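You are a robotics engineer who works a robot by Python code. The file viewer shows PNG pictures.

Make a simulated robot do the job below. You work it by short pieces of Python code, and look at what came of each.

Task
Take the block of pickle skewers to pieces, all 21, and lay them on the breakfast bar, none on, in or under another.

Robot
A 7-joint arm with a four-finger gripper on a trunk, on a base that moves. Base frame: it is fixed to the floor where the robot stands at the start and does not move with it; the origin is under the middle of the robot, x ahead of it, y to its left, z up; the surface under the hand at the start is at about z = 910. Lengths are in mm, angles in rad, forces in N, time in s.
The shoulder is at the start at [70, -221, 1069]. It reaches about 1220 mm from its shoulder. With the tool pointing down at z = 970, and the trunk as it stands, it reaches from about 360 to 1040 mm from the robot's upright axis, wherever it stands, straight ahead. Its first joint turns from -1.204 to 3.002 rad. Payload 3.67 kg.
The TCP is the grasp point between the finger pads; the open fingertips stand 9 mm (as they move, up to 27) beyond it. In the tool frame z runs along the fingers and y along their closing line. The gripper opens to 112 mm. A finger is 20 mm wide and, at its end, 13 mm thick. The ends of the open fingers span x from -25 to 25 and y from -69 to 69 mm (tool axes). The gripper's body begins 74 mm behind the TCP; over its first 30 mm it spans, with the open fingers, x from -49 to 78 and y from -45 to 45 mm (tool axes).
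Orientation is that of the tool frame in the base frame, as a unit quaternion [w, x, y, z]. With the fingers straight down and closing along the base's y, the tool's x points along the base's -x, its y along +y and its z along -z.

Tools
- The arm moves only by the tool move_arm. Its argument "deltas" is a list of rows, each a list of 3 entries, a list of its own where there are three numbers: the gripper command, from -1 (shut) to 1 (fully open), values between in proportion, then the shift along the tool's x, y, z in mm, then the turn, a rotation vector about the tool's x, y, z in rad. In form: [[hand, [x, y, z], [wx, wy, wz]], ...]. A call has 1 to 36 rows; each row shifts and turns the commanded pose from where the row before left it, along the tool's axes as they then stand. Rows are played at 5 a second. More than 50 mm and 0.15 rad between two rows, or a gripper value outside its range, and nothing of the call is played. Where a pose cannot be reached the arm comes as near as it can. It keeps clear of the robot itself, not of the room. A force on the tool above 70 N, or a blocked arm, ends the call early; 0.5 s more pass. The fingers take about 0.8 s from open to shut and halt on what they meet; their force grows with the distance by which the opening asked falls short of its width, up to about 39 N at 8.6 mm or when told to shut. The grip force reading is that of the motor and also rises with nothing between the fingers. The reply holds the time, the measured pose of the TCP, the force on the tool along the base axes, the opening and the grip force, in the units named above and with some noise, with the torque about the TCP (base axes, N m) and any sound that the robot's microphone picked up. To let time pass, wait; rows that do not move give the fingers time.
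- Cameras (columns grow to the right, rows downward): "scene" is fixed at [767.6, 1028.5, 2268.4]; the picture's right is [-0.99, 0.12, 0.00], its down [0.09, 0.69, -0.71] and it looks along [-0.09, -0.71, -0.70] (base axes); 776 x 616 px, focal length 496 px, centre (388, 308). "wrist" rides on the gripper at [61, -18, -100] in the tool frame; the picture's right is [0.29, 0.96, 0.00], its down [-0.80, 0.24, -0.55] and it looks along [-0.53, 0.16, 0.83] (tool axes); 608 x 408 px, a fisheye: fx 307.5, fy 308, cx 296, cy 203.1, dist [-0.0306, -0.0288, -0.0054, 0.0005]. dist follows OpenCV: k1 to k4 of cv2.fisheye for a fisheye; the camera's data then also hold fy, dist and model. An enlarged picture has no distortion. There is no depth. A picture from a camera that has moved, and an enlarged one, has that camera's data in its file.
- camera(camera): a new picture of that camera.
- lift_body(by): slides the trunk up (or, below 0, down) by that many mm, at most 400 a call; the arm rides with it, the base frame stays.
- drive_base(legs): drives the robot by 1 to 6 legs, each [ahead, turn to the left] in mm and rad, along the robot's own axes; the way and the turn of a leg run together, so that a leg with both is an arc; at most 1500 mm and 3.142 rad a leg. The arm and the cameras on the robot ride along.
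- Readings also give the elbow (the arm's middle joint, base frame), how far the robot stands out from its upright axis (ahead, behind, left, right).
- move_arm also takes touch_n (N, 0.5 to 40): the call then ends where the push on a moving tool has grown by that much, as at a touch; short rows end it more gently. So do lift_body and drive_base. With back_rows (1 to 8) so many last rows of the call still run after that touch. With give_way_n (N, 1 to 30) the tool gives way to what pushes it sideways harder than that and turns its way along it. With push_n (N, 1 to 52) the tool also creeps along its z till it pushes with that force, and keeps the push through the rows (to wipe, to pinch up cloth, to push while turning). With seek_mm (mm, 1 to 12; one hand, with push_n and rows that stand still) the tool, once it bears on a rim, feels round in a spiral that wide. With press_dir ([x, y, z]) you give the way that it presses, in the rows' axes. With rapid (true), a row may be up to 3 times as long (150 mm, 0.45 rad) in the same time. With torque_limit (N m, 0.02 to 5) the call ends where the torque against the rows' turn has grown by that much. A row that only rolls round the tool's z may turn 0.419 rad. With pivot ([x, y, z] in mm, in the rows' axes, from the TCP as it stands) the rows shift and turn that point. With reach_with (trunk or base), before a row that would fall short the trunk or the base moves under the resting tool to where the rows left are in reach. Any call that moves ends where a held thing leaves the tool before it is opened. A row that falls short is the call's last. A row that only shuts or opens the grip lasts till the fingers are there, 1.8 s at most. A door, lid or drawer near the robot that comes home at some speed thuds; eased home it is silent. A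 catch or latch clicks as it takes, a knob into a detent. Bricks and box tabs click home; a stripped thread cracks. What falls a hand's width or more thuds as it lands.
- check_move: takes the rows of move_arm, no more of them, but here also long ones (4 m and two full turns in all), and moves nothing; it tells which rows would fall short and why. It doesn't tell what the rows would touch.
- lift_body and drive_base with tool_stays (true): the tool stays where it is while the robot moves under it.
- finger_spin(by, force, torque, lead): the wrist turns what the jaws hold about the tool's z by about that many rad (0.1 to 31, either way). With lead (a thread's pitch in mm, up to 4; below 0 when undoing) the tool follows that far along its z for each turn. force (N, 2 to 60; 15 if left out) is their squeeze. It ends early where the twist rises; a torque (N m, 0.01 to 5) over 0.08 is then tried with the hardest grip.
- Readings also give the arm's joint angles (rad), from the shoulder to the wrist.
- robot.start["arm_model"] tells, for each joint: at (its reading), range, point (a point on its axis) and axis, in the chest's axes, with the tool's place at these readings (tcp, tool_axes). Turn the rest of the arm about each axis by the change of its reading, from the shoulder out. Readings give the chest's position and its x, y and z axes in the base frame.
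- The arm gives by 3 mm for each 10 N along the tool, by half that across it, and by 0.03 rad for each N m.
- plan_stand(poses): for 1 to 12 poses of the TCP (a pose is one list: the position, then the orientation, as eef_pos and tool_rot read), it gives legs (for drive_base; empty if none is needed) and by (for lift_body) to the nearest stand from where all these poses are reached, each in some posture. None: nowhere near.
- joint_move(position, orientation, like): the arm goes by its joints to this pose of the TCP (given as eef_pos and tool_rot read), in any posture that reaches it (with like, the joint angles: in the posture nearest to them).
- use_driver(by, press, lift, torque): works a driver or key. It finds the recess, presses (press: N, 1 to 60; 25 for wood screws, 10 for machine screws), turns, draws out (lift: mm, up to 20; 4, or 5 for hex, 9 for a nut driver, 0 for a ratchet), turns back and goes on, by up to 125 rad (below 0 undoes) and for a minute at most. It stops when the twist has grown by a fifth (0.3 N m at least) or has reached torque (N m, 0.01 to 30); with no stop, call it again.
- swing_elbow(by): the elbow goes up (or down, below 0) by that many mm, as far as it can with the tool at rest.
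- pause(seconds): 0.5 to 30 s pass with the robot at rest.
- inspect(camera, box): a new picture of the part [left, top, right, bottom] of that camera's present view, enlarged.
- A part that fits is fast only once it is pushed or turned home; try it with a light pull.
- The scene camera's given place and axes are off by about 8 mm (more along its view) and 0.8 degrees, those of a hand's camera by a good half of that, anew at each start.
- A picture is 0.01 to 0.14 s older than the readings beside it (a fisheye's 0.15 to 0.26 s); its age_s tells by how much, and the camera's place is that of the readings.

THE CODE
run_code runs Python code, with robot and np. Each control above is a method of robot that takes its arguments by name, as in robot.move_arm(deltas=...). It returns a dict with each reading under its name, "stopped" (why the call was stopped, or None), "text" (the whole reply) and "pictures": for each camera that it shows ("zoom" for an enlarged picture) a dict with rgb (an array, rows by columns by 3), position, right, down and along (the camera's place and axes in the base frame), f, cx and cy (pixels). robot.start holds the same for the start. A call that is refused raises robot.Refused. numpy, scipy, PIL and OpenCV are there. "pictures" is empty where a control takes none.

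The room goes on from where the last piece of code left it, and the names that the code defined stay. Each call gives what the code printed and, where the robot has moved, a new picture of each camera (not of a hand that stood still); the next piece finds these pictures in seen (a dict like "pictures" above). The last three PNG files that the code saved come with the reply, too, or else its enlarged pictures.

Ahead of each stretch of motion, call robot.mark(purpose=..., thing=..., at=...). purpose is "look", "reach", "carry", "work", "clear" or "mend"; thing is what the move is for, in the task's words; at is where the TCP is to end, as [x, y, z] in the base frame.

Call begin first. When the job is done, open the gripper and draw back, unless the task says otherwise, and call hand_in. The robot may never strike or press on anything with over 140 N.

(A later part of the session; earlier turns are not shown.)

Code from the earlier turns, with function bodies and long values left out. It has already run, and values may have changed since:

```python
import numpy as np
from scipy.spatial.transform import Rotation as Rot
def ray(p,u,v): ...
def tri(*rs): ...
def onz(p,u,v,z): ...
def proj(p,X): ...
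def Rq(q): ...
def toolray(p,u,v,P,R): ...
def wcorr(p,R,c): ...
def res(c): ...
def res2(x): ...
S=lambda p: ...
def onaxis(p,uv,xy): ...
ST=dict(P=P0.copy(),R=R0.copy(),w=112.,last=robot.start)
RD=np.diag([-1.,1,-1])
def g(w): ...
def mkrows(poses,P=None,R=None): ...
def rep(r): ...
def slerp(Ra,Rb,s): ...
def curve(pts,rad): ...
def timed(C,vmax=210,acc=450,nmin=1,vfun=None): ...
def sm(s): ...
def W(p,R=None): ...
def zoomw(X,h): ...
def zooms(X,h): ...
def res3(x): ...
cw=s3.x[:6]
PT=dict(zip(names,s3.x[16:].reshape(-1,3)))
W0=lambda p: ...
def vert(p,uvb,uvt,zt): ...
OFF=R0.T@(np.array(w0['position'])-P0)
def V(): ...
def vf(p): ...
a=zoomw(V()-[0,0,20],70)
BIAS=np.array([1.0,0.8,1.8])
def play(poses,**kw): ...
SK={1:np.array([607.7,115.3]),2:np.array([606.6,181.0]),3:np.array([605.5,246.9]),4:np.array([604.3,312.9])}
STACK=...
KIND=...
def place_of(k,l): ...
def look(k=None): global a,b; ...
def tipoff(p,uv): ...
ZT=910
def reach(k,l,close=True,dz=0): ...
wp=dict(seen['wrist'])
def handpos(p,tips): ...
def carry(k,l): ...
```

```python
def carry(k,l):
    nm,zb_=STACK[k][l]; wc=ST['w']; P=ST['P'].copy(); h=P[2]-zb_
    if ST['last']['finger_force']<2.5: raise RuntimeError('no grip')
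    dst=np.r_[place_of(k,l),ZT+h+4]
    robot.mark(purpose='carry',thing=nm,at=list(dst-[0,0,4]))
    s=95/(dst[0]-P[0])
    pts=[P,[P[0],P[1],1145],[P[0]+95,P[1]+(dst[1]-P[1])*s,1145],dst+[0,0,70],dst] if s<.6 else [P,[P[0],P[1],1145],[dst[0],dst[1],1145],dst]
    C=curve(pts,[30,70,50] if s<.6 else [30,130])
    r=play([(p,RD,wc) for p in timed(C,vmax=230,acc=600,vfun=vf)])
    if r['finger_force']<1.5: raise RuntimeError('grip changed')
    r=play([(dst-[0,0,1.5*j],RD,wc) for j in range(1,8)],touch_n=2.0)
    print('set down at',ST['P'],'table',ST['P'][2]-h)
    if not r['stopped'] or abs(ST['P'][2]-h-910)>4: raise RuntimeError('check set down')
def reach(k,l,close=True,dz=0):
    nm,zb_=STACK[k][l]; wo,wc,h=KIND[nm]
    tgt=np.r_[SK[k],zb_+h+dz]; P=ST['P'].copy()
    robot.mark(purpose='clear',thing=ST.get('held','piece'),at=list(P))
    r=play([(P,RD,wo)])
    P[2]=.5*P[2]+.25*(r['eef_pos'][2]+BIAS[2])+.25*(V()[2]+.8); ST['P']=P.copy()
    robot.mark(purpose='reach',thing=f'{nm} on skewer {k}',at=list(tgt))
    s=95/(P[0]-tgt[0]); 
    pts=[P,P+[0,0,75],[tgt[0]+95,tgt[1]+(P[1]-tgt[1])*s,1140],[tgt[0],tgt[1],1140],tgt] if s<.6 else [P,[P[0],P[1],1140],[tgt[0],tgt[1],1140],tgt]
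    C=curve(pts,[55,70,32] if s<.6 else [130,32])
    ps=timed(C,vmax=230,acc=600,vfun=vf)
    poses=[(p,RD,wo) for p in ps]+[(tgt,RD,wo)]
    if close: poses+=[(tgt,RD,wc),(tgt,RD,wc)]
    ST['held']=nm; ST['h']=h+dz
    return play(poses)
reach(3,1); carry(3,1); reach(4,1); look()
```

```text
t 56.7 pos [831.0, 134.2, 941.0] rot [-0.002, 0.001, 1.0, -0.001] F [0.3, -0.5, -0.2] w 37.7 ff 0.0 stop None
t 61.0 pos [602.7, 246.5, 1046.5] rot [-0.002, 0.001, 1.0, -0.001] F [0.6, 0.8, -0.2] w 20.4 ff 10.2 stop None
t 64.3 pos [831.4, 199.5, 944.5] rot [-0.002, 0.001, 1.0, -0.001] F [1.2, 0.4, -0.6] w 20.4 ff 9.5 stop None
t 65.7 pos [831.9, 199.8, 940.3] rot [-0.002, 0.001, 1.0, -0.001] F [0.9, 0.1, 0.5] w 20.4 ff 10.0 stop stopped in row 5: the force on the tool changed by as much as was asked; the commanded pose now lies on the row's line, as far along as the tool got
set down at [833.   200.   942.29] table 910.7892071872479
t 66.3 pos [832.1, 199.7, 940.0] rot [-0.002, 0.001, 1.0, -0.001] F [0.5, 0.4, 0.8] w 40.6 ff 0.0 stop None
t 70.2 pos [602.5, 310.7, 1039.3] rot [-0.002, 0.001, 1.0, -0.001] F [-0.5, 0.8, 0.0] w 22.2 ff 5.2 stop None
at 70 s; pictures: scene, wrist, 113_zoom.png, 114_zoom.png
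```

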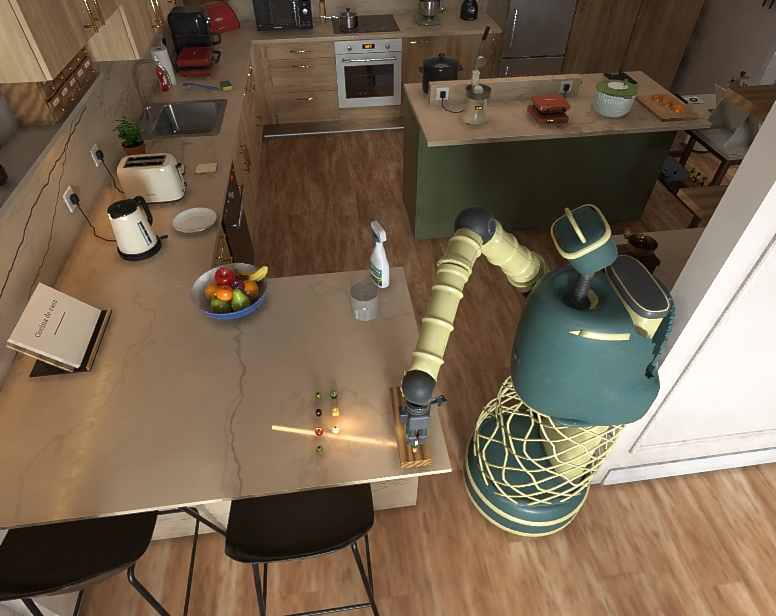

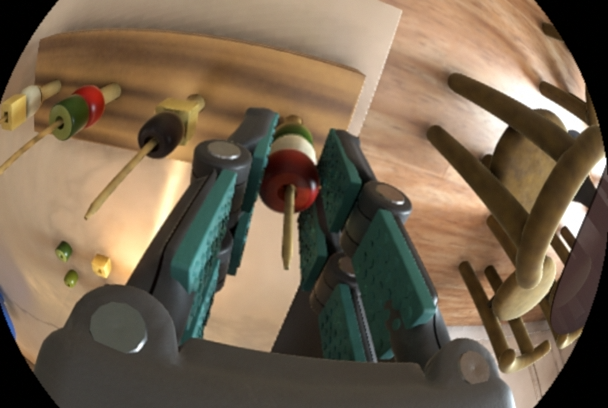

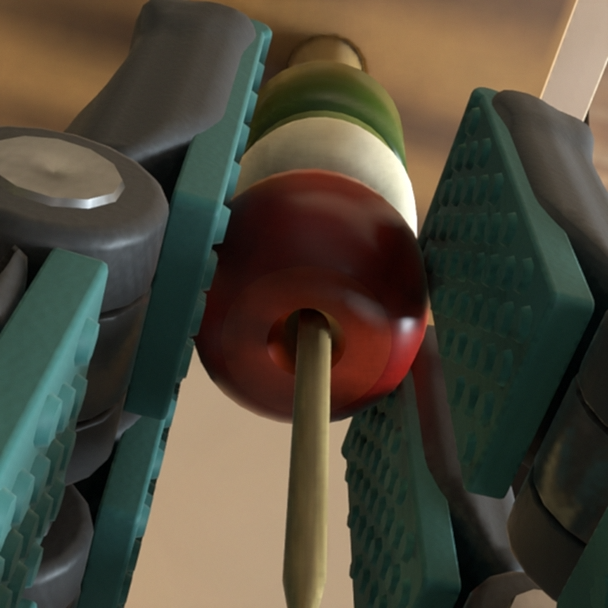

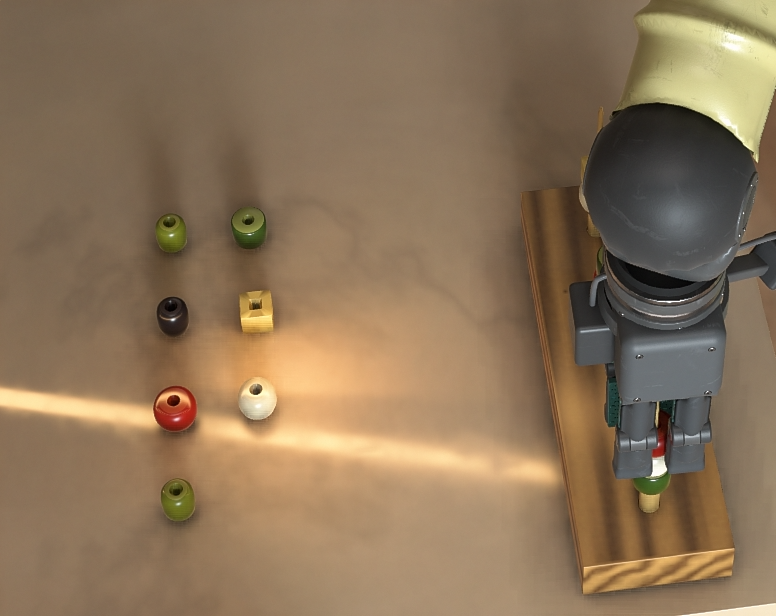

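```python
carry(4,1); reach(1,2); look()
```

```text
t 73.4 pos [829.6, 264.3, 942.0] rot [-0.002, 0.001, 1.0, -0.001] F [-0.4, -0.4, 0.9] w 22.2 ff 5.3 stop None
t 75.2 pos [830.9, 263.8, 937.2] rot [-0.002, 0.001, 1.0, -0.001] F [0.3, 0.2, 0.3] w 22.2 ff 5.3 stop stopped in row 7: the force on the tool changed by as much as was asked; the commanded pose now lies on the row's line, as far along as the tool got
set down at [833.   265.   939.19] table 907.6892071872479
t 75.8 pos [831.1, 263.7, 937.3] rot [-0.002, 0.001, 1.0, 0.0] F [0.1, -0.2, 0.1] w 35.7 ff 0.0 stop None
t 80.2 pos [605.5, 113.8, 1025.4] rot [0.0, 0.001, 1.0, 0.0] F [-0.2, -0.1, 1.0] w 19.6 ff 10.4 stop None
at 80 s; pictures: scene, wrist, 123_zoom.png, 124_zoom.png
```

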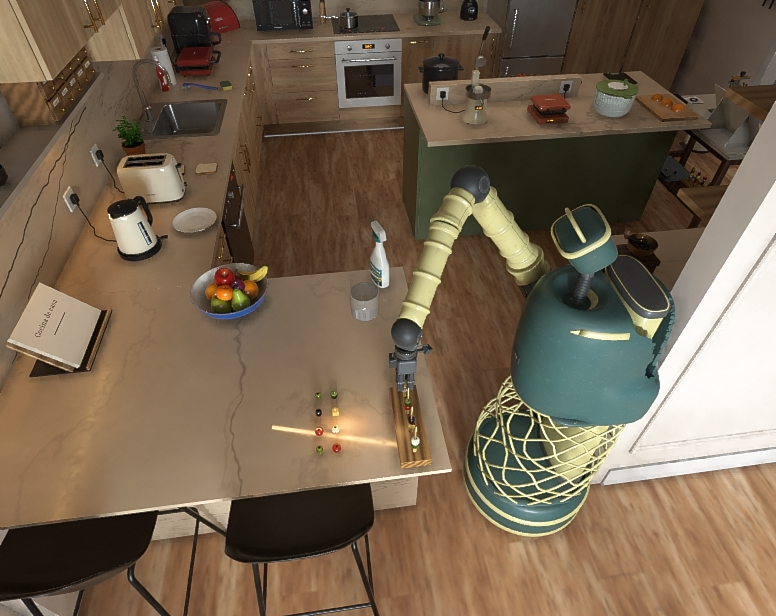

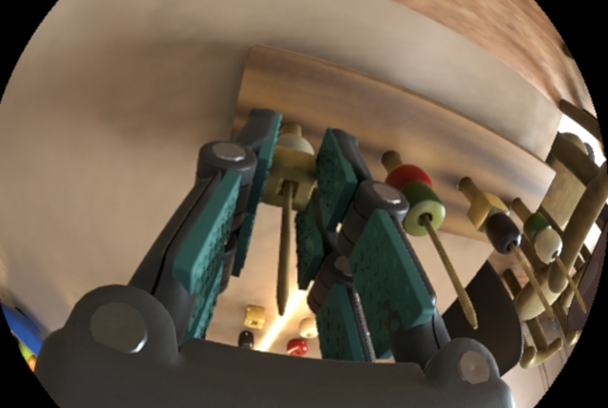

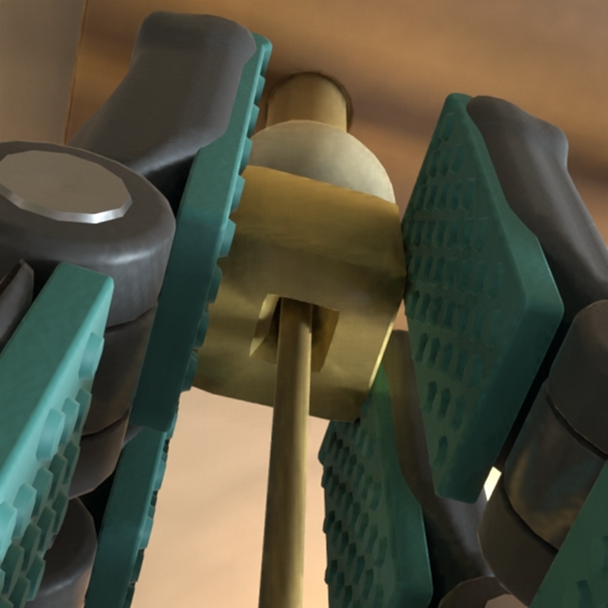

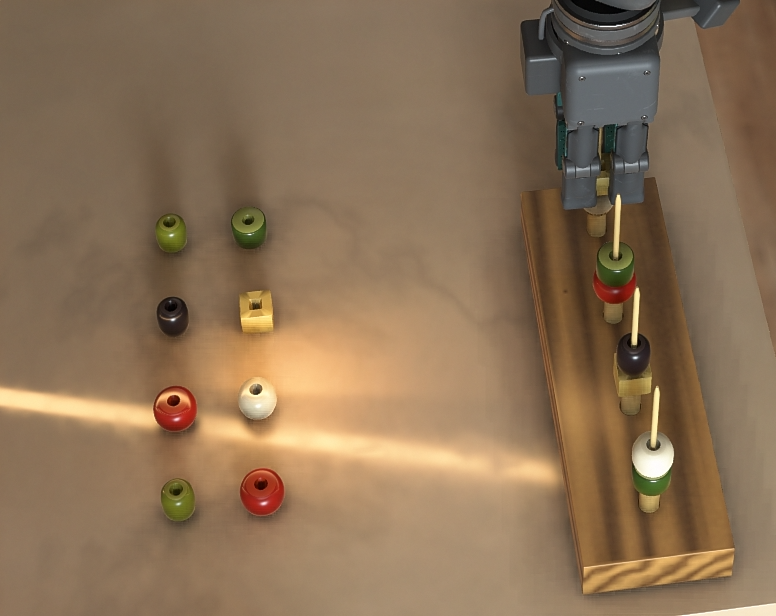

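```python
carry(1,2); reach(2,2); carry(2,2); reach(3,2); look()
```

```text
t 83.7 pos [779.4, 69.3, 945.6] rot [0.0, 0.001, 1.0, 0.0] F [0.9, -0.2, 0.5] w 19.6 ff 10.1 stop None
t 85.2 pos [779.8, 67.9, 939.4] rot [0.0, 0.001, 1.0, 0.0] F [-0.4, 0.3, 1.1] w 19.6 ff 10.3 stop stopped in row 5: the force on the tool changed by as much as was asked; the commanded pose now lies on the row's line, as far along as the tool got
set down at [781.    70.   941.33] table 910.3311977188023
t 85.8 pos [779.4, 67.7, 940.0] rot [0.0, 0.001, 1.0, 0.0] F [0.3, -0.6, 0.1] w 36.7 ff 0.1 stop None
t 89.8 pos [603.8, 181.3, 1024.8] rot [0.0, 0.001, 1.0, -0.001] F [-0.2, -0.5, -0.8] w 19.2 ff 6.7 stop None
t 93.2 pos [779.3, 133.9, 942.7] rot [0.0, 0.001, 1.0, -0.001] F [0.4, 0.0, 1.0] w 19.2 ff 6.9 stop None
t 94.2 pos [779.3, 133.9, 943.0] rot [0.0, 0.001, 1.0, 0.0] F [0.8, 0.3, 0.5] w 19.2 ff 6.3 stop stopped in row 3: the force on the tool changed by as much as was asked; the commanded pose now lies on the row's line, as far along as the tool got
set down at [781.   135.   944.28] table 913.2811977188022
t 94.8 pos [777.4, 132.6, 940.9] rot [0.0, 0.001, 1.0, 0.0] F [-0.1, 0.1, 0.7] w 33.7 ff 0.0 stop None
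t 98.9 pos [602.9, 246.3, 1023.8] rot [-0.001, 0.001, 1.0, 0.0] F [0.0, 0.0, -0.1] w 15.7 ff 7.1 stop None
at 99 s; pictures: scene, wrist, 139_zoom.png, 140_zoom.png
```

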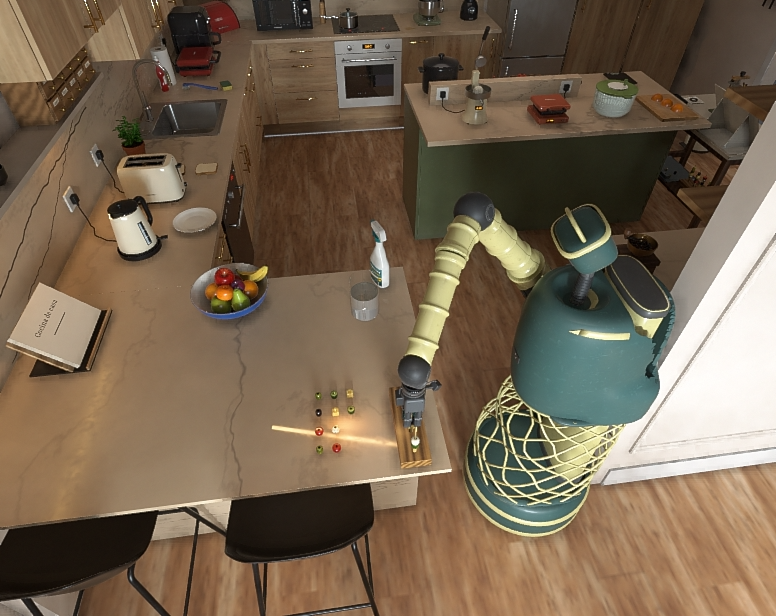

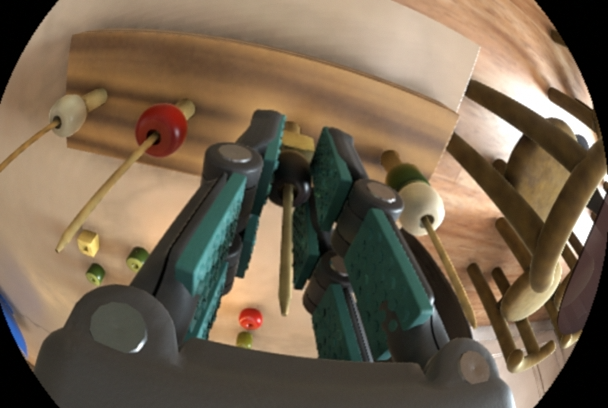

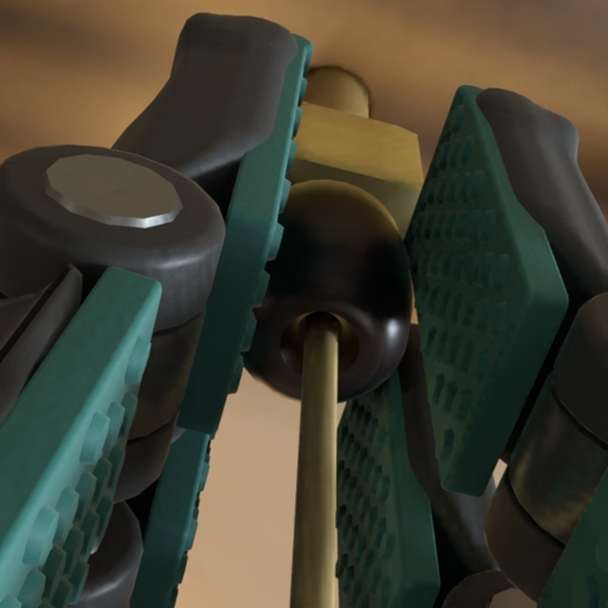

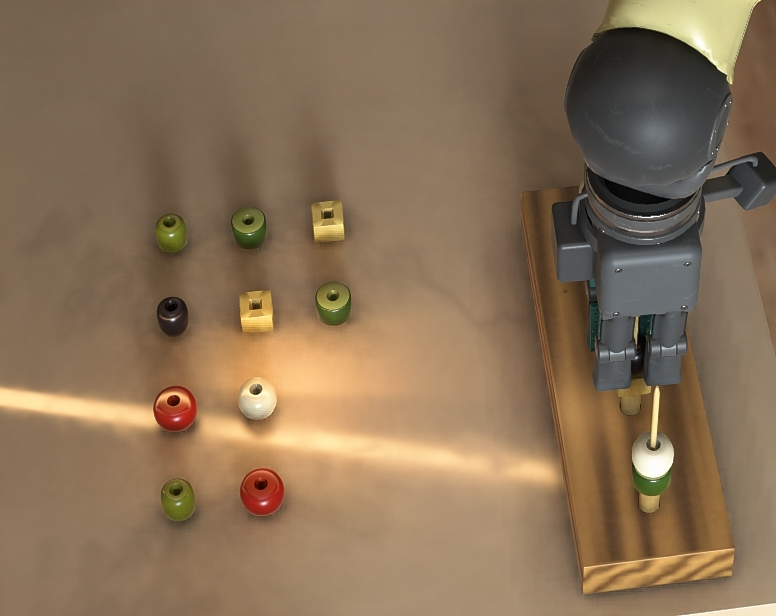

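```python
m1=zoomw([606,160,985],85)
carry(3,2); reach(4,2)
m2=zoomw([605,247,1015],105); m3=zooms([605,200,1000],40)
```

```text
t 102.4 pos [780.9, 198.6, 943.6] rot [-0.001, 0.001, 1.0, -0.001] F [0.2, 0.5, 0.5] w 15.7 ff 7.5 stop None
t 103.5 pos [781.6, 199.3, 942.7] rot [-0.001, 0.001, 1.0, 0.0] F [0.2, -0.4, 0.8] w 15.7 ff 6.8 stop stopped in row 3: the force on the tool changed by as much as was asked; the commanded pose now lies on the row's line, as far along as the tool got
set down at [781.   200.   944.22] table 911.2193768754861
t 104.2 pos [779.9, 199.0, 941.8] rot [-0.001, 0.001, 1.0, 0.0] F [-0.6, -0.5, 0.1] w 37.3 ff 0.0 stop None
t 108.1 pos [601.9, 313.3, 1020.1] rot [-0.001, 0.001, 1.0, -0.001] F [0.4, 0.1, 0.3] w 19.7 ff 6.4 stop None
at 108 s; pictures: scene, wrist, 143_zoom.png, 151_zoom.png, 152_zoom.png
```

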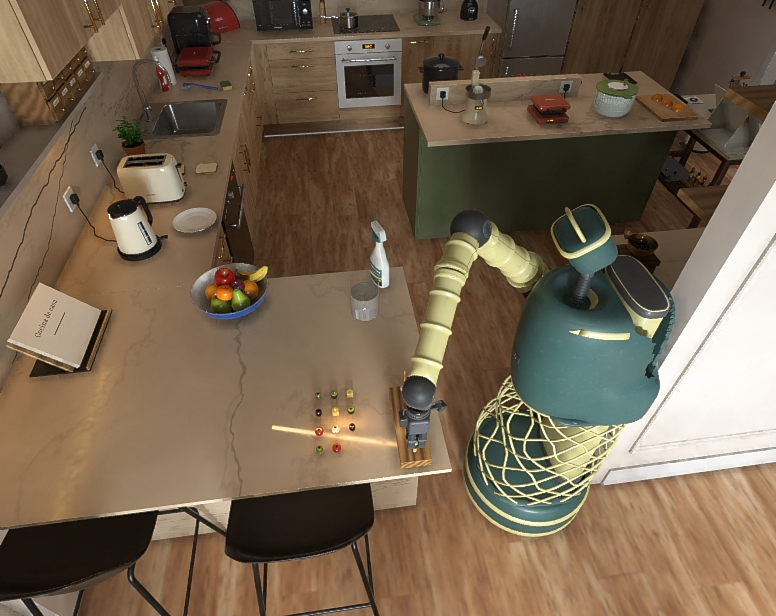

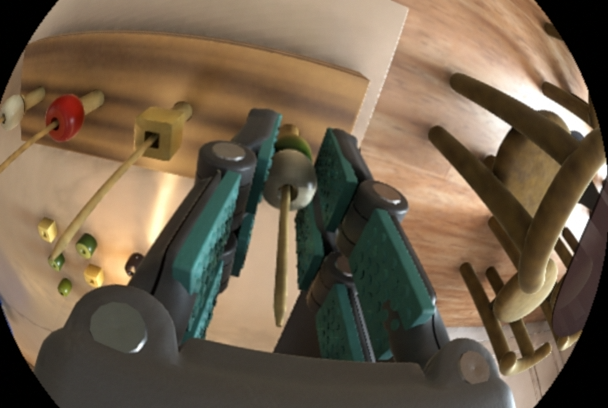

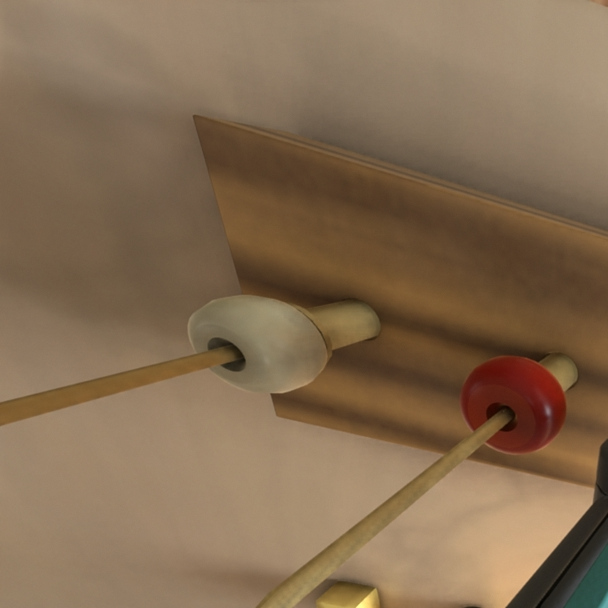

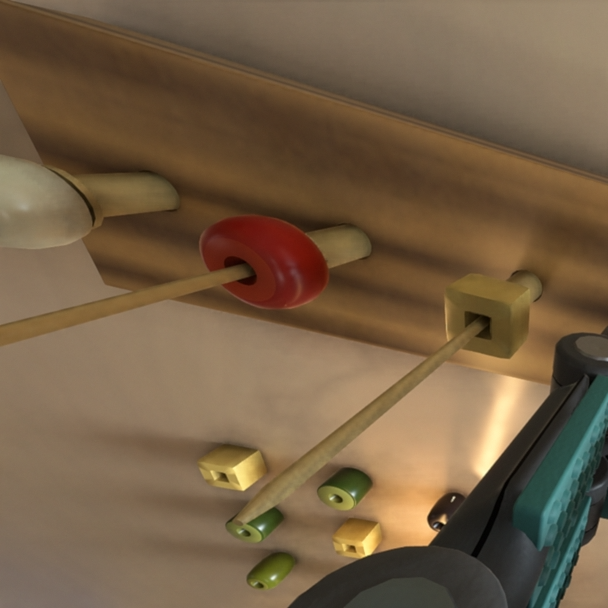

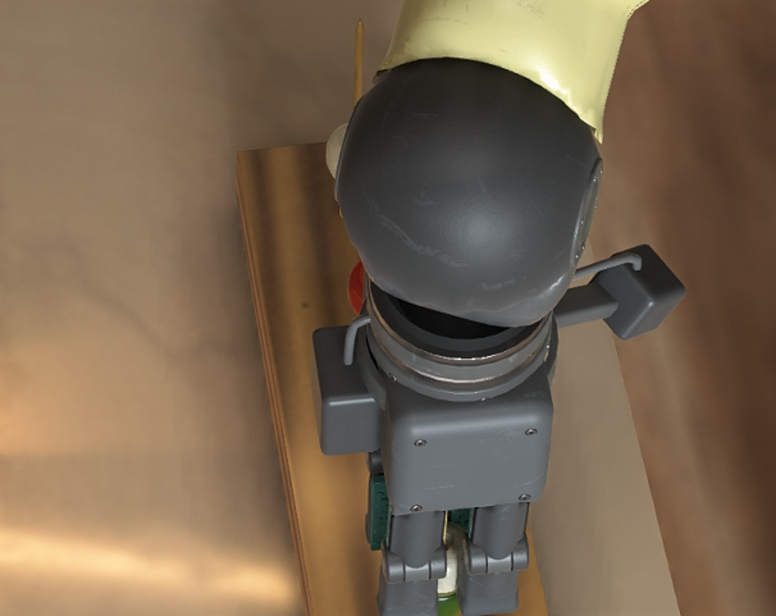

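```python
SK[4][1]=312.3
def reach_low(k,dz=1.5):
    l=3; nm,zb_=STACK[k][l]; wo,wc,h=KIND[nm]
    tgt=np.r_[SK[k],zb_+h+dz]; P=ST['P'].copy()
    robot.mark(purpose='clear',thing=ST.get('held','piece'),at=list(P))
    r=play([(P,RD,wo)])
    P[2]=.5*P[2]+.25*(r['eef_pos'][2]+BIAS[2])+.25*(V()[2]+.8); ST['P']=P.copy()
    robot.mark(purpose='reach',thing=f'{nm} on skewer {k}',at=list(tgt))
    pre=tgt+[0,0,9]
    C=curve([P,[P[0],P[1],1140],[tgt[0],tgt[1],1140],pre],[130,32])
    play([(p,RD,wo) for p in timed(C,vmax=230,acc=600,vfun=vf)])
    r=play([(pre-[0,0,3*j],RD,wo) for j in (1,2,3)],touch_n=4)
    if r['stopped']: raise RuntimeError('touched')
    ST['held']=nm
    return play([(tgt,RD,wc),(tgt,RD,wc)])
carry(4,2); reach_low(1); look()
```

```text
t 111.6 pos [778.0, 263.2, 942.5] rot [-0.001, 0.001, 1.0, -0.001] F [0.0, 0.2, -0.2] w 19.7 ff 6.4 stop None
t 113.2 pos [778.7, 264.0, 938.4] rot [-0.001, 0.001, 1.0, -0.001] F [-0.3, -0.1, 1.5] w 19.7 ff 5.7 stop stopped in row 6: the force on the tool changed by as much as was asked; the commanded pose now lies on the row's line, as far along as the tool got
set down at [781.   265.   939.65] table 908.1508320681505
t 114.2 pos [779.0, 263.9, 938.2] rot [-0.001, 0.001, 1.0, -0.001] F [-0.6, 0.4, -0.3] w 38.1 ff 0.1 stop None
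t 117.9 pos [605.2, 115.1, 1016.9] rot [-0.001, 0.001, 1.0, 0.0] F [0.5, -0.4, 0.0] w 38.1 ff 0.1 stop None
t 119.0 pos [606.5, 114.9, 1006.6] rot [-0.001, 0.001, 1.0, -0.001] F [0.5, -0.1, -0.7] w 38.1 ff 0.1 stop None
t 119.8 pos [606.0, 115.6, 1007.1] rot [-0.001, 0.001, 1.0, -0.001] F [0.3, -0.7, 0.0] w 20.3 ff 8.7 stop None
at 120 s; pictures: scene, wrist, 163_zoom.png, 164_zoom.png
```

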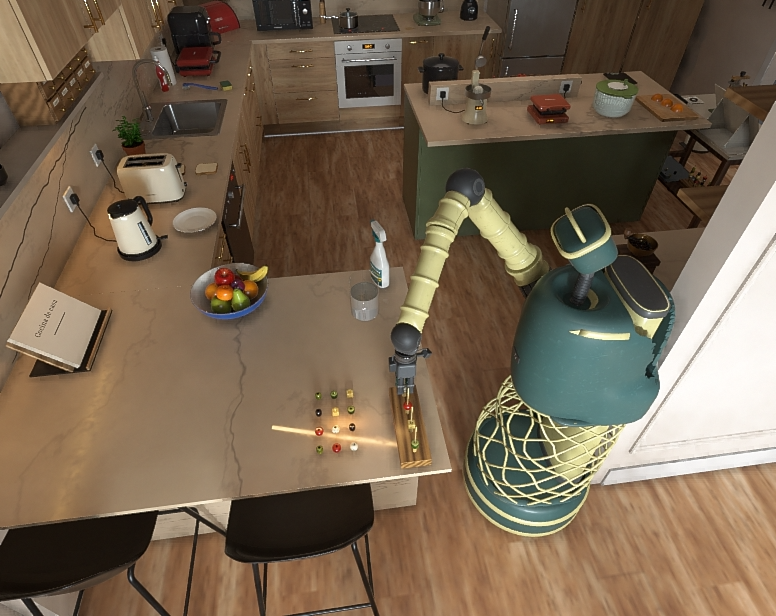

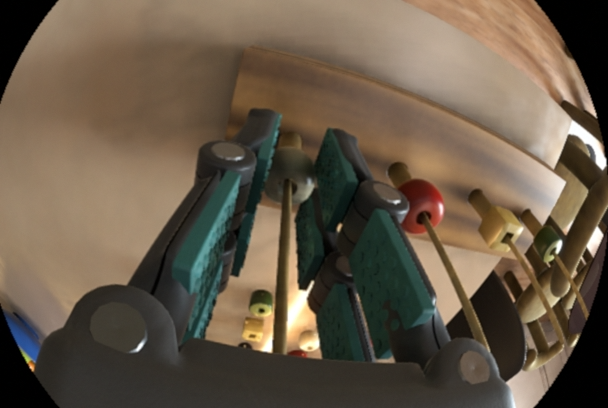

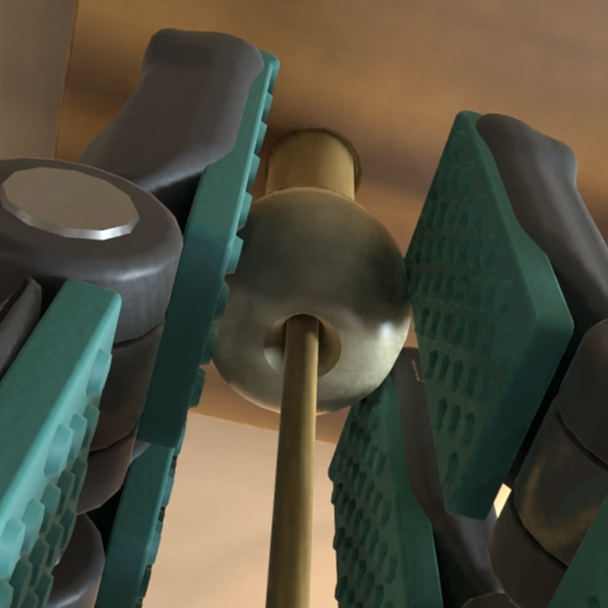

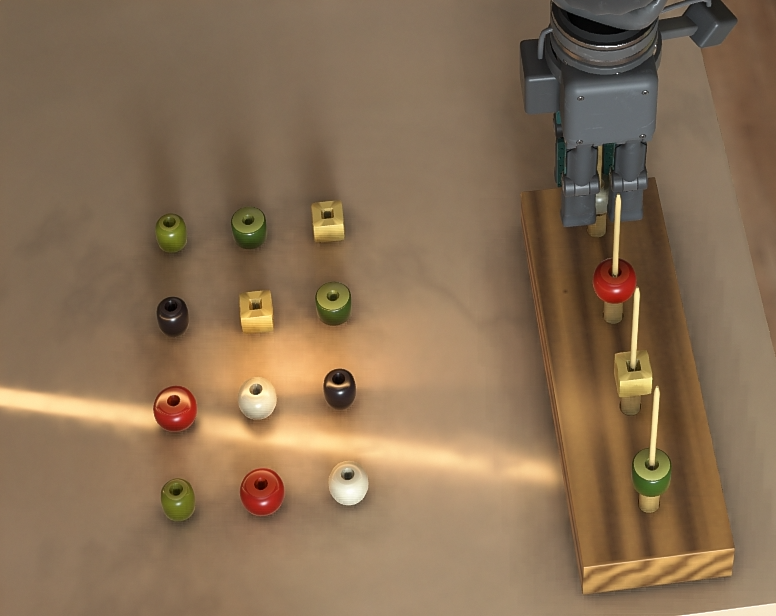

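```python
carry(1,3); reach_low(2,dz=1.0); look()
```

```text
t 123.2 pos [727.3, 69.5, 946.4] rot [-0.001, 0.002, 1.0, -0.001] F [1.0, 0.2, -0.2] w 20.3 ff 8.6 stop None
t 124.6 pos [726.6, 68.8, 942.6] rot [0.0, 0.001, 1.0, -0.001] F [-0.1, -0.3, 0.9] w 20.3 ff 9.1 stop stopped in row 4: the force on the tool changed by as much as was asked; the commanded pose now lies on the row's line, as far along as the tool got
set down at [729.    70.   945.01] table 912.0126528311011
t 125.1 pos [726.5, 67.5, 943.3] rot [0.0, 0.001, 1.0, -0.001] F [0.2, 0.3, -0.4] w 39.4 ff 0.1 stop None
t 128.6 pos [603.7, 180.2, 1012.3] rot [0.0, 0.001, 1.0, -0.001] F [0.5, 0.6, -0.5] w 39.4 ff 0.0 stop None
t 129.7 pos [604.0, 180.2, 1004.8] rot [0.0, 0.001, 1.0, -0.001] F [0.1, -1.0, -1.0] w 39.4 ff 0.1 stop None
t 130.6 pos [604.4, 180.0, 1005.3] rot [-0.001, 0.001, 1.0, 0.0] F [-0.3, -0.4, 1.0] w 22.7 ff 6.7 stop None
at 131 s; pictures: scene, wrist, 175_zoom.png, 176_zoom.png
```

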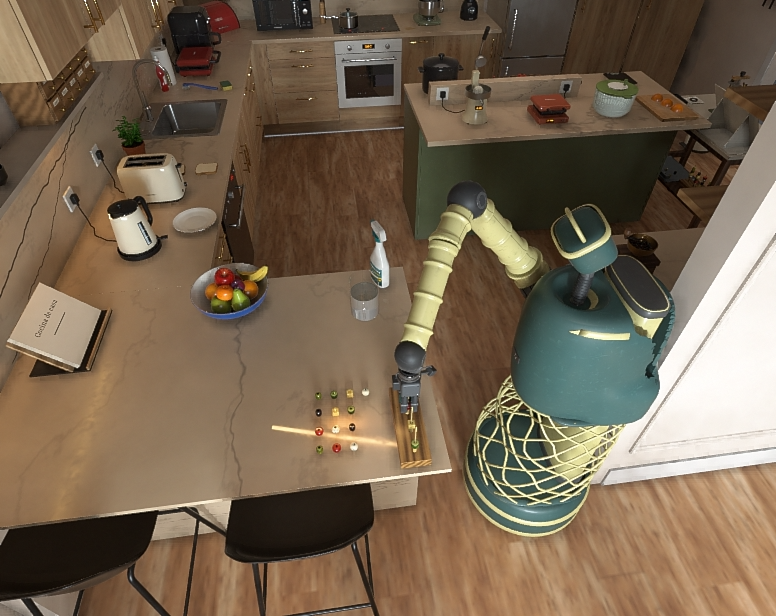

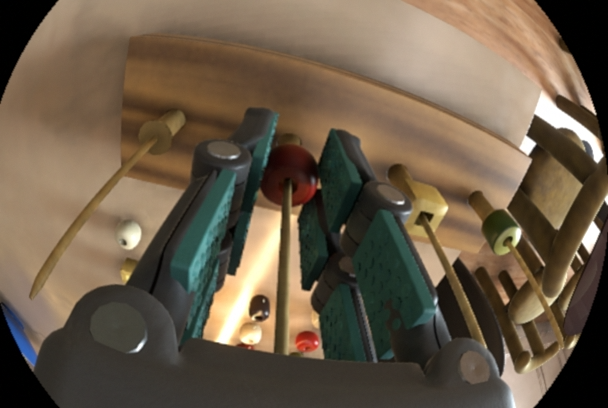

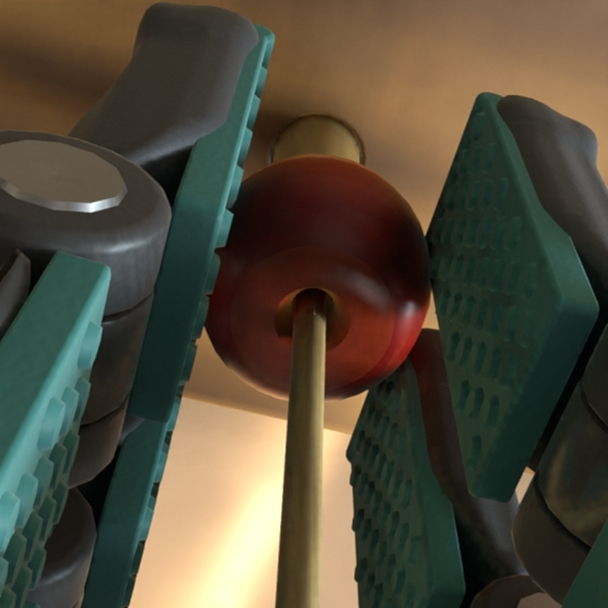

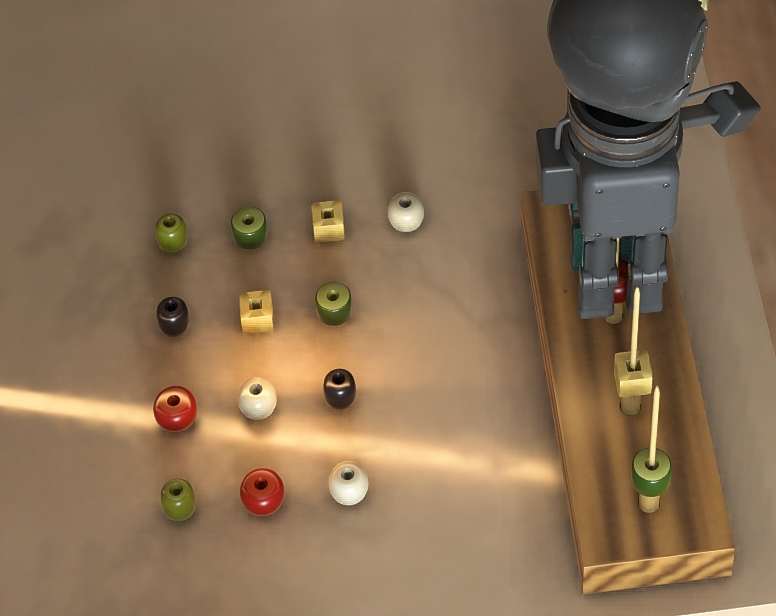

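```python
k1=zoomw([607,115,965],45)
ZT=911.5
def carry(k,l):
    nm,zb_=STACK[k][l]; wc=ST['w']; P=ST['P'].copy(); h=P[2]-zb_
    if ST['last']['finger_force']<2.5: raise RuntimeError('no grip')
    dst=np.r_[place_of(k,l),ZT+h+4]
    robot.mark(purpose='carry',thing=nm,at=list(dst-[0,0,4]))
    C=curve([P,[P[0],P[1],1148],[dst[0],dst[1],1148],dst],[30,130])
    r=play([(p,RD,wc) for p in timed(C,vmax=230,acc=600,vfun=vf)])
    if r['finger_force']<1.5: raise RuntimeError('grip changed')
    r=play([(dst-[0,0,1.5*j],RD,wc) for j in range(1,9)],touch_n=2.0)
    print('set down at',ST['P'],'table',ST['P'][2]-h)
    if not r['stopped'] or abs(ST['P'][2]-h-911)>4.5: raise RuntimeError('check set down')
carry(2,3); reach_low(3,dz=1.5); carry(3,3); reach_low(4,dz=1.5); look()
```

```text
t 134.1 pos [725.6, 132.9, 946.2] rot [-0.001, 0.001, 1.0, -0.001] F [0.8, -0.5, 0.1] w 22.7 ff 5.9 stop None
t 135.6 pos [726.9, 132.9, 942.0] rot [-0.001, 0.001, 1.0, 0.0] F [-0.1, 0.5, 0.3] w 22.7 ff 6.3 stop stopped in row 5: the force on the tool changed by as much as was asked; the commanded pose now lies on the row's line, as far along as the tool got
set down at [729.   135.   944.02] table 911.519376875486
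t 136.1 pos [727.1, 132.7, 941.7] rot [-0.001, 0.001, 1.0, 0.0] F [0.5, 1.0, -0.2] w 36.0 ff 0.0 stop None
t 139.6 pos [604.1, 246.6, 1014.1] rot [-0.001, 0.001, 1.0, -0.001] F [0.4, 0.0, -0.3] w 36.0 ff 0.1 stop None
t 140.6 pos [604.2, 246.5, 1005.2] rot [-0.001, 0.001, 1.0, 0.0] F [-0.6, 0.2, -0.3] w 36.0 ff 0.1 stop None
t 141.3 pos [604.4, 246.4, 1005.0] rot [-0.001, 0.001, 1.0, 0.0] F [1.0, 0.1, 0.3] w 19.6 ff 11.3 stop None
t 145.1 pos [725.0, 197.8, 945.4] rot [-0.001, 0.001, 1.0, -0.001] F [0.1, 0.3, 0.3] w 19.6 ff 11.6 stop None
t 146.8 pos [727.9, 198.6, 940.8] rot [-0.001, 0.001, 1.0, -0.001] F [0.3, 0.1, 0.8] w 19.6 ff 11.2 stop stopped in row 6: the force on the tool changed by as much as was asked; the commanded pose now lies on the row's line, as far along as the tool got
set down at [729.   200.   942.35] table 909.8508320681505
t 147.3 pos [728.1, 198.5, 940.6] rot [-0.001, 0.001, 1.0, -0.001] F [0.0, 0.1, 0.1] w 37.0 ff 0.0 stop None
t 150.8 pos [602.1, 311.5, 1013.4] rot [-0.001, 0.001, 1.0, -0.001] F [-0.2, -0.4, -0.4] w 37.0 ff 0.1 stop None
t 151.7 pos [601.4, 310.9, 1005.2] rot [-0.001, 0.001, 1.0, 0.0] F [-0.1, 0.0, 1.1] w 37.0 ff 0.2 stop None
t 152.5 pos [601.4, 310.9, 1005.2] rot [-0.001, 0.001, 1.0, -0.001] F [-0.3, 1.4, 0.0] w 18.7 ff 5.4 stop None
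at 153 s; pictures: scene, wrist, 179_zoom.png, 197_zoom.png, 198_zoom.png
```

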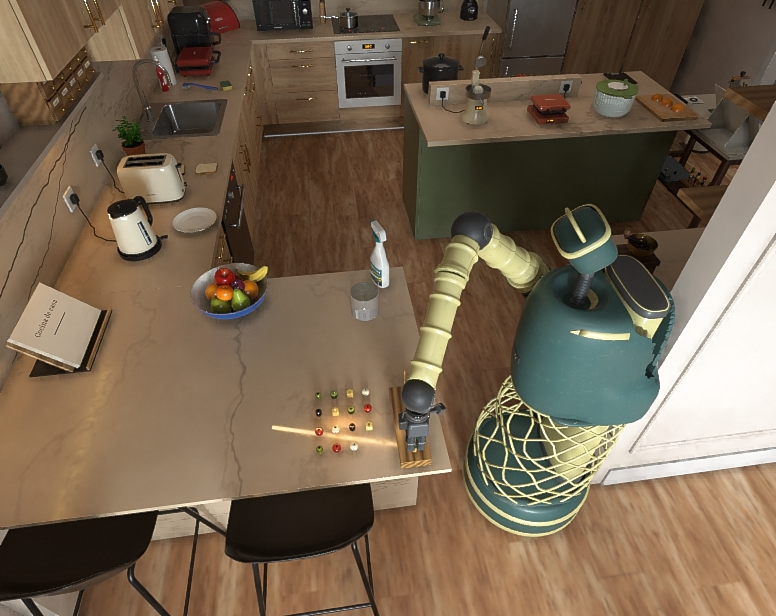

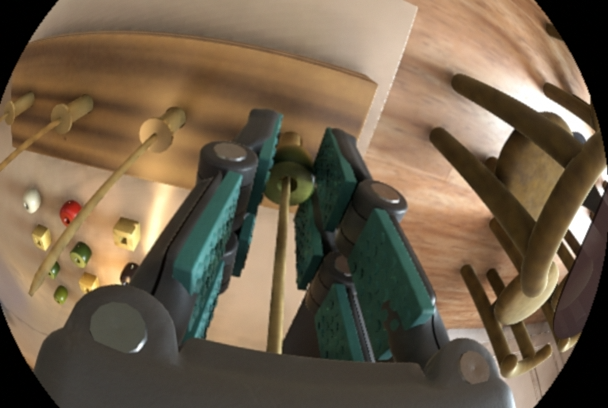

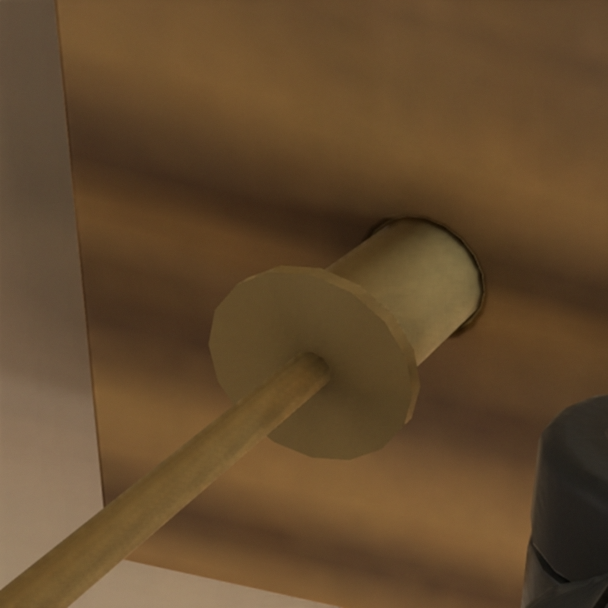

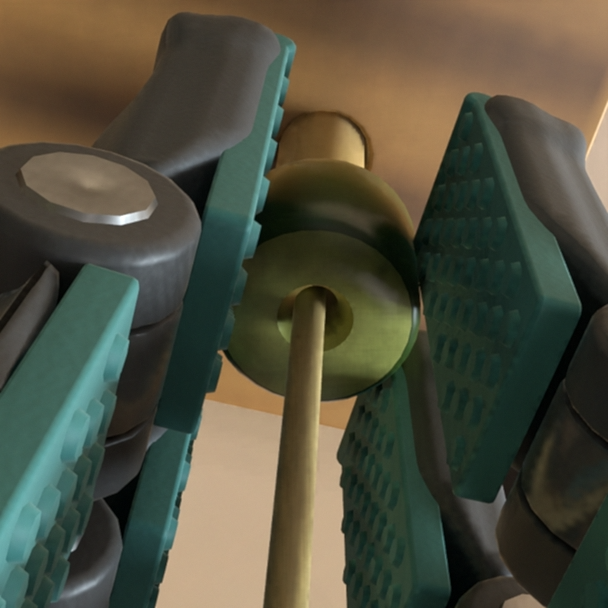

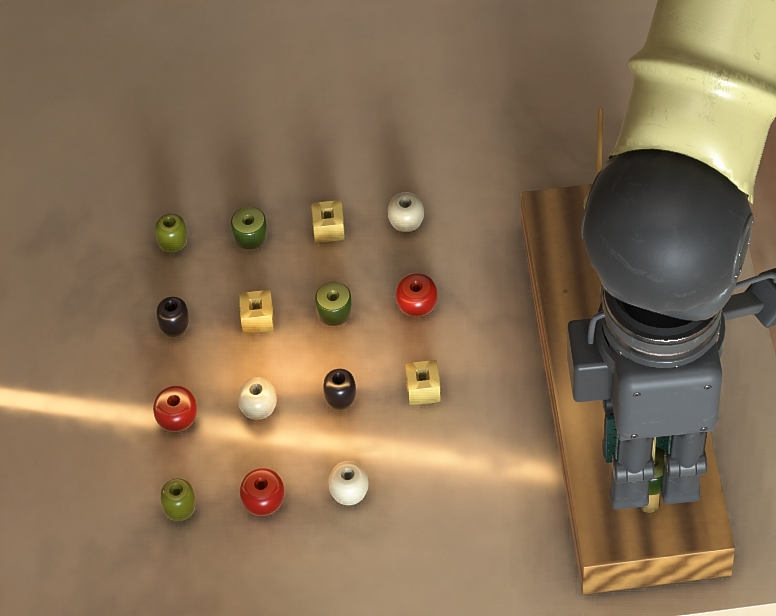

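```python
ZT=910.5
carry(4,3)
q=wcorr(k1,k1['R'],cw)
print('flange',[onz(q,*uv,975)[:2] for uv in ((209,345),(420,380),(275,266),(350,459))], 'hole',[onz(q,*uv,947.5)[:2] for uv in ((370,232),(455,336),(487,290))], 'pin',[onz(q,*uv,975)[:2] for uv in ((305,352),(331,380))])
print(ST['last']['text'])
def Rtilt(yaw,t):
    return Rot.from_euler('z',yaw,degrees=True).as_matrix()@Rot.from_euler('y',-t,degrees=True).as_matrix()@RD
print(Rtilt(0,90))
P=ST['P']
for yaw in (0,20,40,60,90):
  for k in (1,4):
    R=Rtilt(yaw,90); G=np.r_[SK[k],1020]-R[:,2]*20
    poses=[(P+[0,0,200],RD,30),(G-R[:,2]*25+[0,0,110],R,30),(G-R[:,2]*25,R,30),(G,R,30),(G+[0,0,60],R,30)]
    print(yaw,k,robot.check_move(deltas=mkrows(poses))['text'])
b=zooms([660,-330,980],70)
```

```text
t 156.1 pos [726.3, 263.4, 945.3] rot [-0.001, 0.001, 1.0, -0.001] F [0.3, -0.1, -0.5] w 18.7 ff 5.8 stop None
t 157.4 pos [728.1, 264.3, 941.6] rot [-0.001, 0.001, 1.0, -0.001] F [0.6, -0.7, 0.0] w 18.7 ff 5.6 stop stopped in row 4: the force on the tool changed by as much as was asked; the commanded pose now lies on the row's line, as far along as the tool got
set down at [729.  265.  943.7] table 911.2008320681505
flange [array([606.52, 106.17]), array([604.57, 124.69]), array([597.38, 111.93]), array([614.49, 118.71])] hole [array([602.85, 109.86]), array([611.88, 119.2 ]), array([605.69, 122.19])] pin [array([604.76, 114.53]), array([606.86, 116.84])]
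time_s: 157.4
eef_pos: [728.1, 264.3, 941.6]
tool_rot: [-0.001, 0.001, 1.0, -0.001]
contact_force: [0.6, -0.7, 0.0]
wrist_torque: [-0.02, -0.02, -0.02]
grip_width: 18.7
finger_force: 5.6
joint angles: [2.271, -0.216, 0.787, 1.363, -0.538, -1.056, 0.981]
elbow: [471.2, -85.4, 1375.8]
joints allow a turn about the tool's z of: [0.524, -4.363]
trunk travel left (down, up): [-518.0, 322.0]
robot x, y, heading: [4.3, 1.7, -0.001]
stands out: [793.0, 280.0, 331.0, 301.0]
chest position: [0.2, -0.2, 1069.4]
chest axes: [[1.0, 0.0, -0.0002], [0.0, 1.0, 0.0], [0.0002, 0.0, 1.0]]
stopped in row 4: the force on the tool changed by as much as was asked; the commanded pose now lies on the row's line, as far along as the tool got
[[-0.  0.  1.]
 [ 0.  1.  0.]
 [-1.  0. -0.]]
0 1 every row is in reach
0 4 every row is in reach
20 1 would fall short: row 3 (row 3: joint 4 at its end (1 is at the shoulder); short by 109.0 mm and 0.0 rad; another posture of the arm reaches the last pose; with reach_with the robot looks for a place from which the rows are in reach)
20 4 every row is in reach
40 1 would fall short: row 2, 3, 4, 5 (row 2: joint 4, 5 at its end (1 is at the shoulder); short by 6.0 mm and 0.035 rad; another posture of the arm reaches the last pose; with reach_with the robot looks for a place from which the rows are in reach)
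40 4 would fall short: row 2, 3, 4, 5 (row 2: joint 5 at its end (1 is at the shoulder); short by 6.0 mm and 0.07 rad; another posture of the arm reaches the last pose; with reach_with the robot looks for a place from which the rows are in reach)
60 1 every row is in reach
60 4 every row is in reach
90 1 every row is in reach
90 4 every row is in reach
at 157 s; pictures: scene, wrist, 213_zoom.png
```

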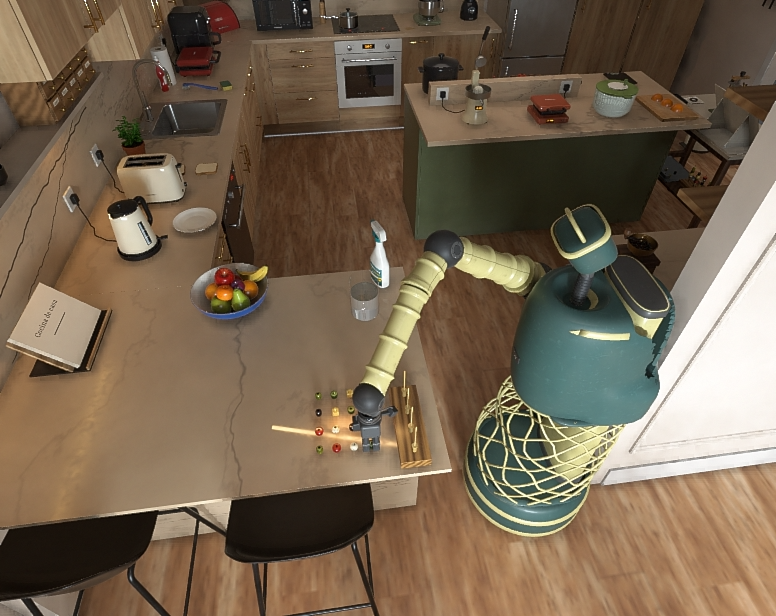

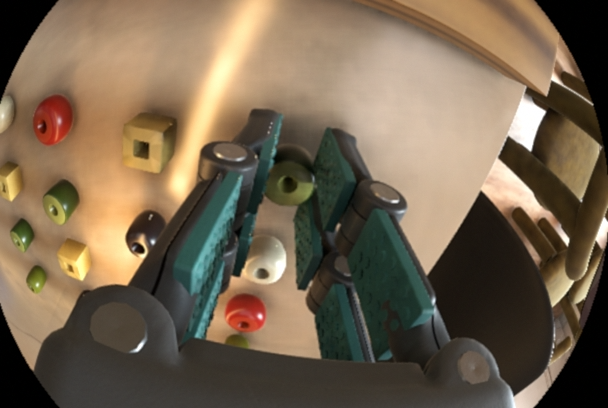

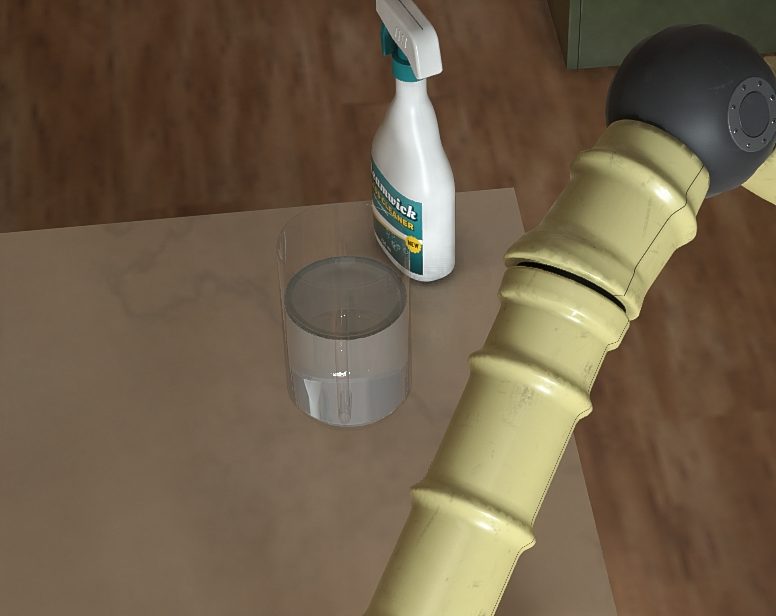

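```python
def hand_boxes(w):
    return [((-25,25),(w/2,w/2+23),(-76,27)),((-25,25),(-w/2-23,-w/2),(-76,27)),((-52,80),(-47,47),(-175,-70)),((-52,52),(-52,52),(-275,-175))]
def clearance(poses,pins):
    pts=np.array([[*SK[k],z] for k in pins for z in np.arange(950,1077,3)]+[[x,y,947] for x in range(560,655,10) for y in range(78,350,10)]+[[*place_of(k,l),937] for k in range(1,5) for l in range(4)]+[[690,y,z] for y in (-240,-285) for z in range(950,1090,10)]+[[640,-330,1080],[655,-295,1080]])
    out=[]
    for p,R,w in poses:
        q=(pts-p)@R; m=1e9
        for bx in hand_boxes(w):
            lo=np.array([b_[0] for b_ in bx]);hi=np.array([b_[1] for b_ in bx])
            m=min(m,np.linalg.norm(np.maximum(0,np.maximum(lo-q,q-hi)),axis=1).min())
        out.append(round(m))
    return out
def ramp(s,e=.25):
    s=np.clip(s,0,1); v=1/(1-e)
    return v*s*s/(2*e) if s<e else (1-v*(1-s)**2/(2*e) if s>1-e else v*(s-e/2))
RH=Rtilt(0,90); WO=32
P=ST['P'].copy(); G=np.r_[SK[1]-[19,0],1015]
C=curve([P,[P[0],P[1],1150],[G[0],G[1],1150],G],[90,45])
ps=timed(C,vmax=150,acc=500); n=len(ps)
i0=next(i for i,p in enumerate(ps) if p[2]>1075); i1=n-2
poses1=[(p,Rtilt(0,90*ramp((i-i0+1)/(i1-i0+1))),WO) for i,p in enumerate(ps)]+[(G,RH,WO)]
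print(n,i0,max(np.linalg.norm(r_[2]) for r_ in mkrows(poses1)))
print(clearance(poses1,[1,2,3,4])); print(robot.check_move(deltas=mkrows(poses1))['text'])
```

```text
19 5 0.16110731556870747
[16, 23, 44, 55, 76, 96, 91, 83, 72, 60, 50, 41, 33, 21, 16, 16, 16, 16, 16, 16]
every row is in reach
at 157 s; pictures: scene, wrist
```

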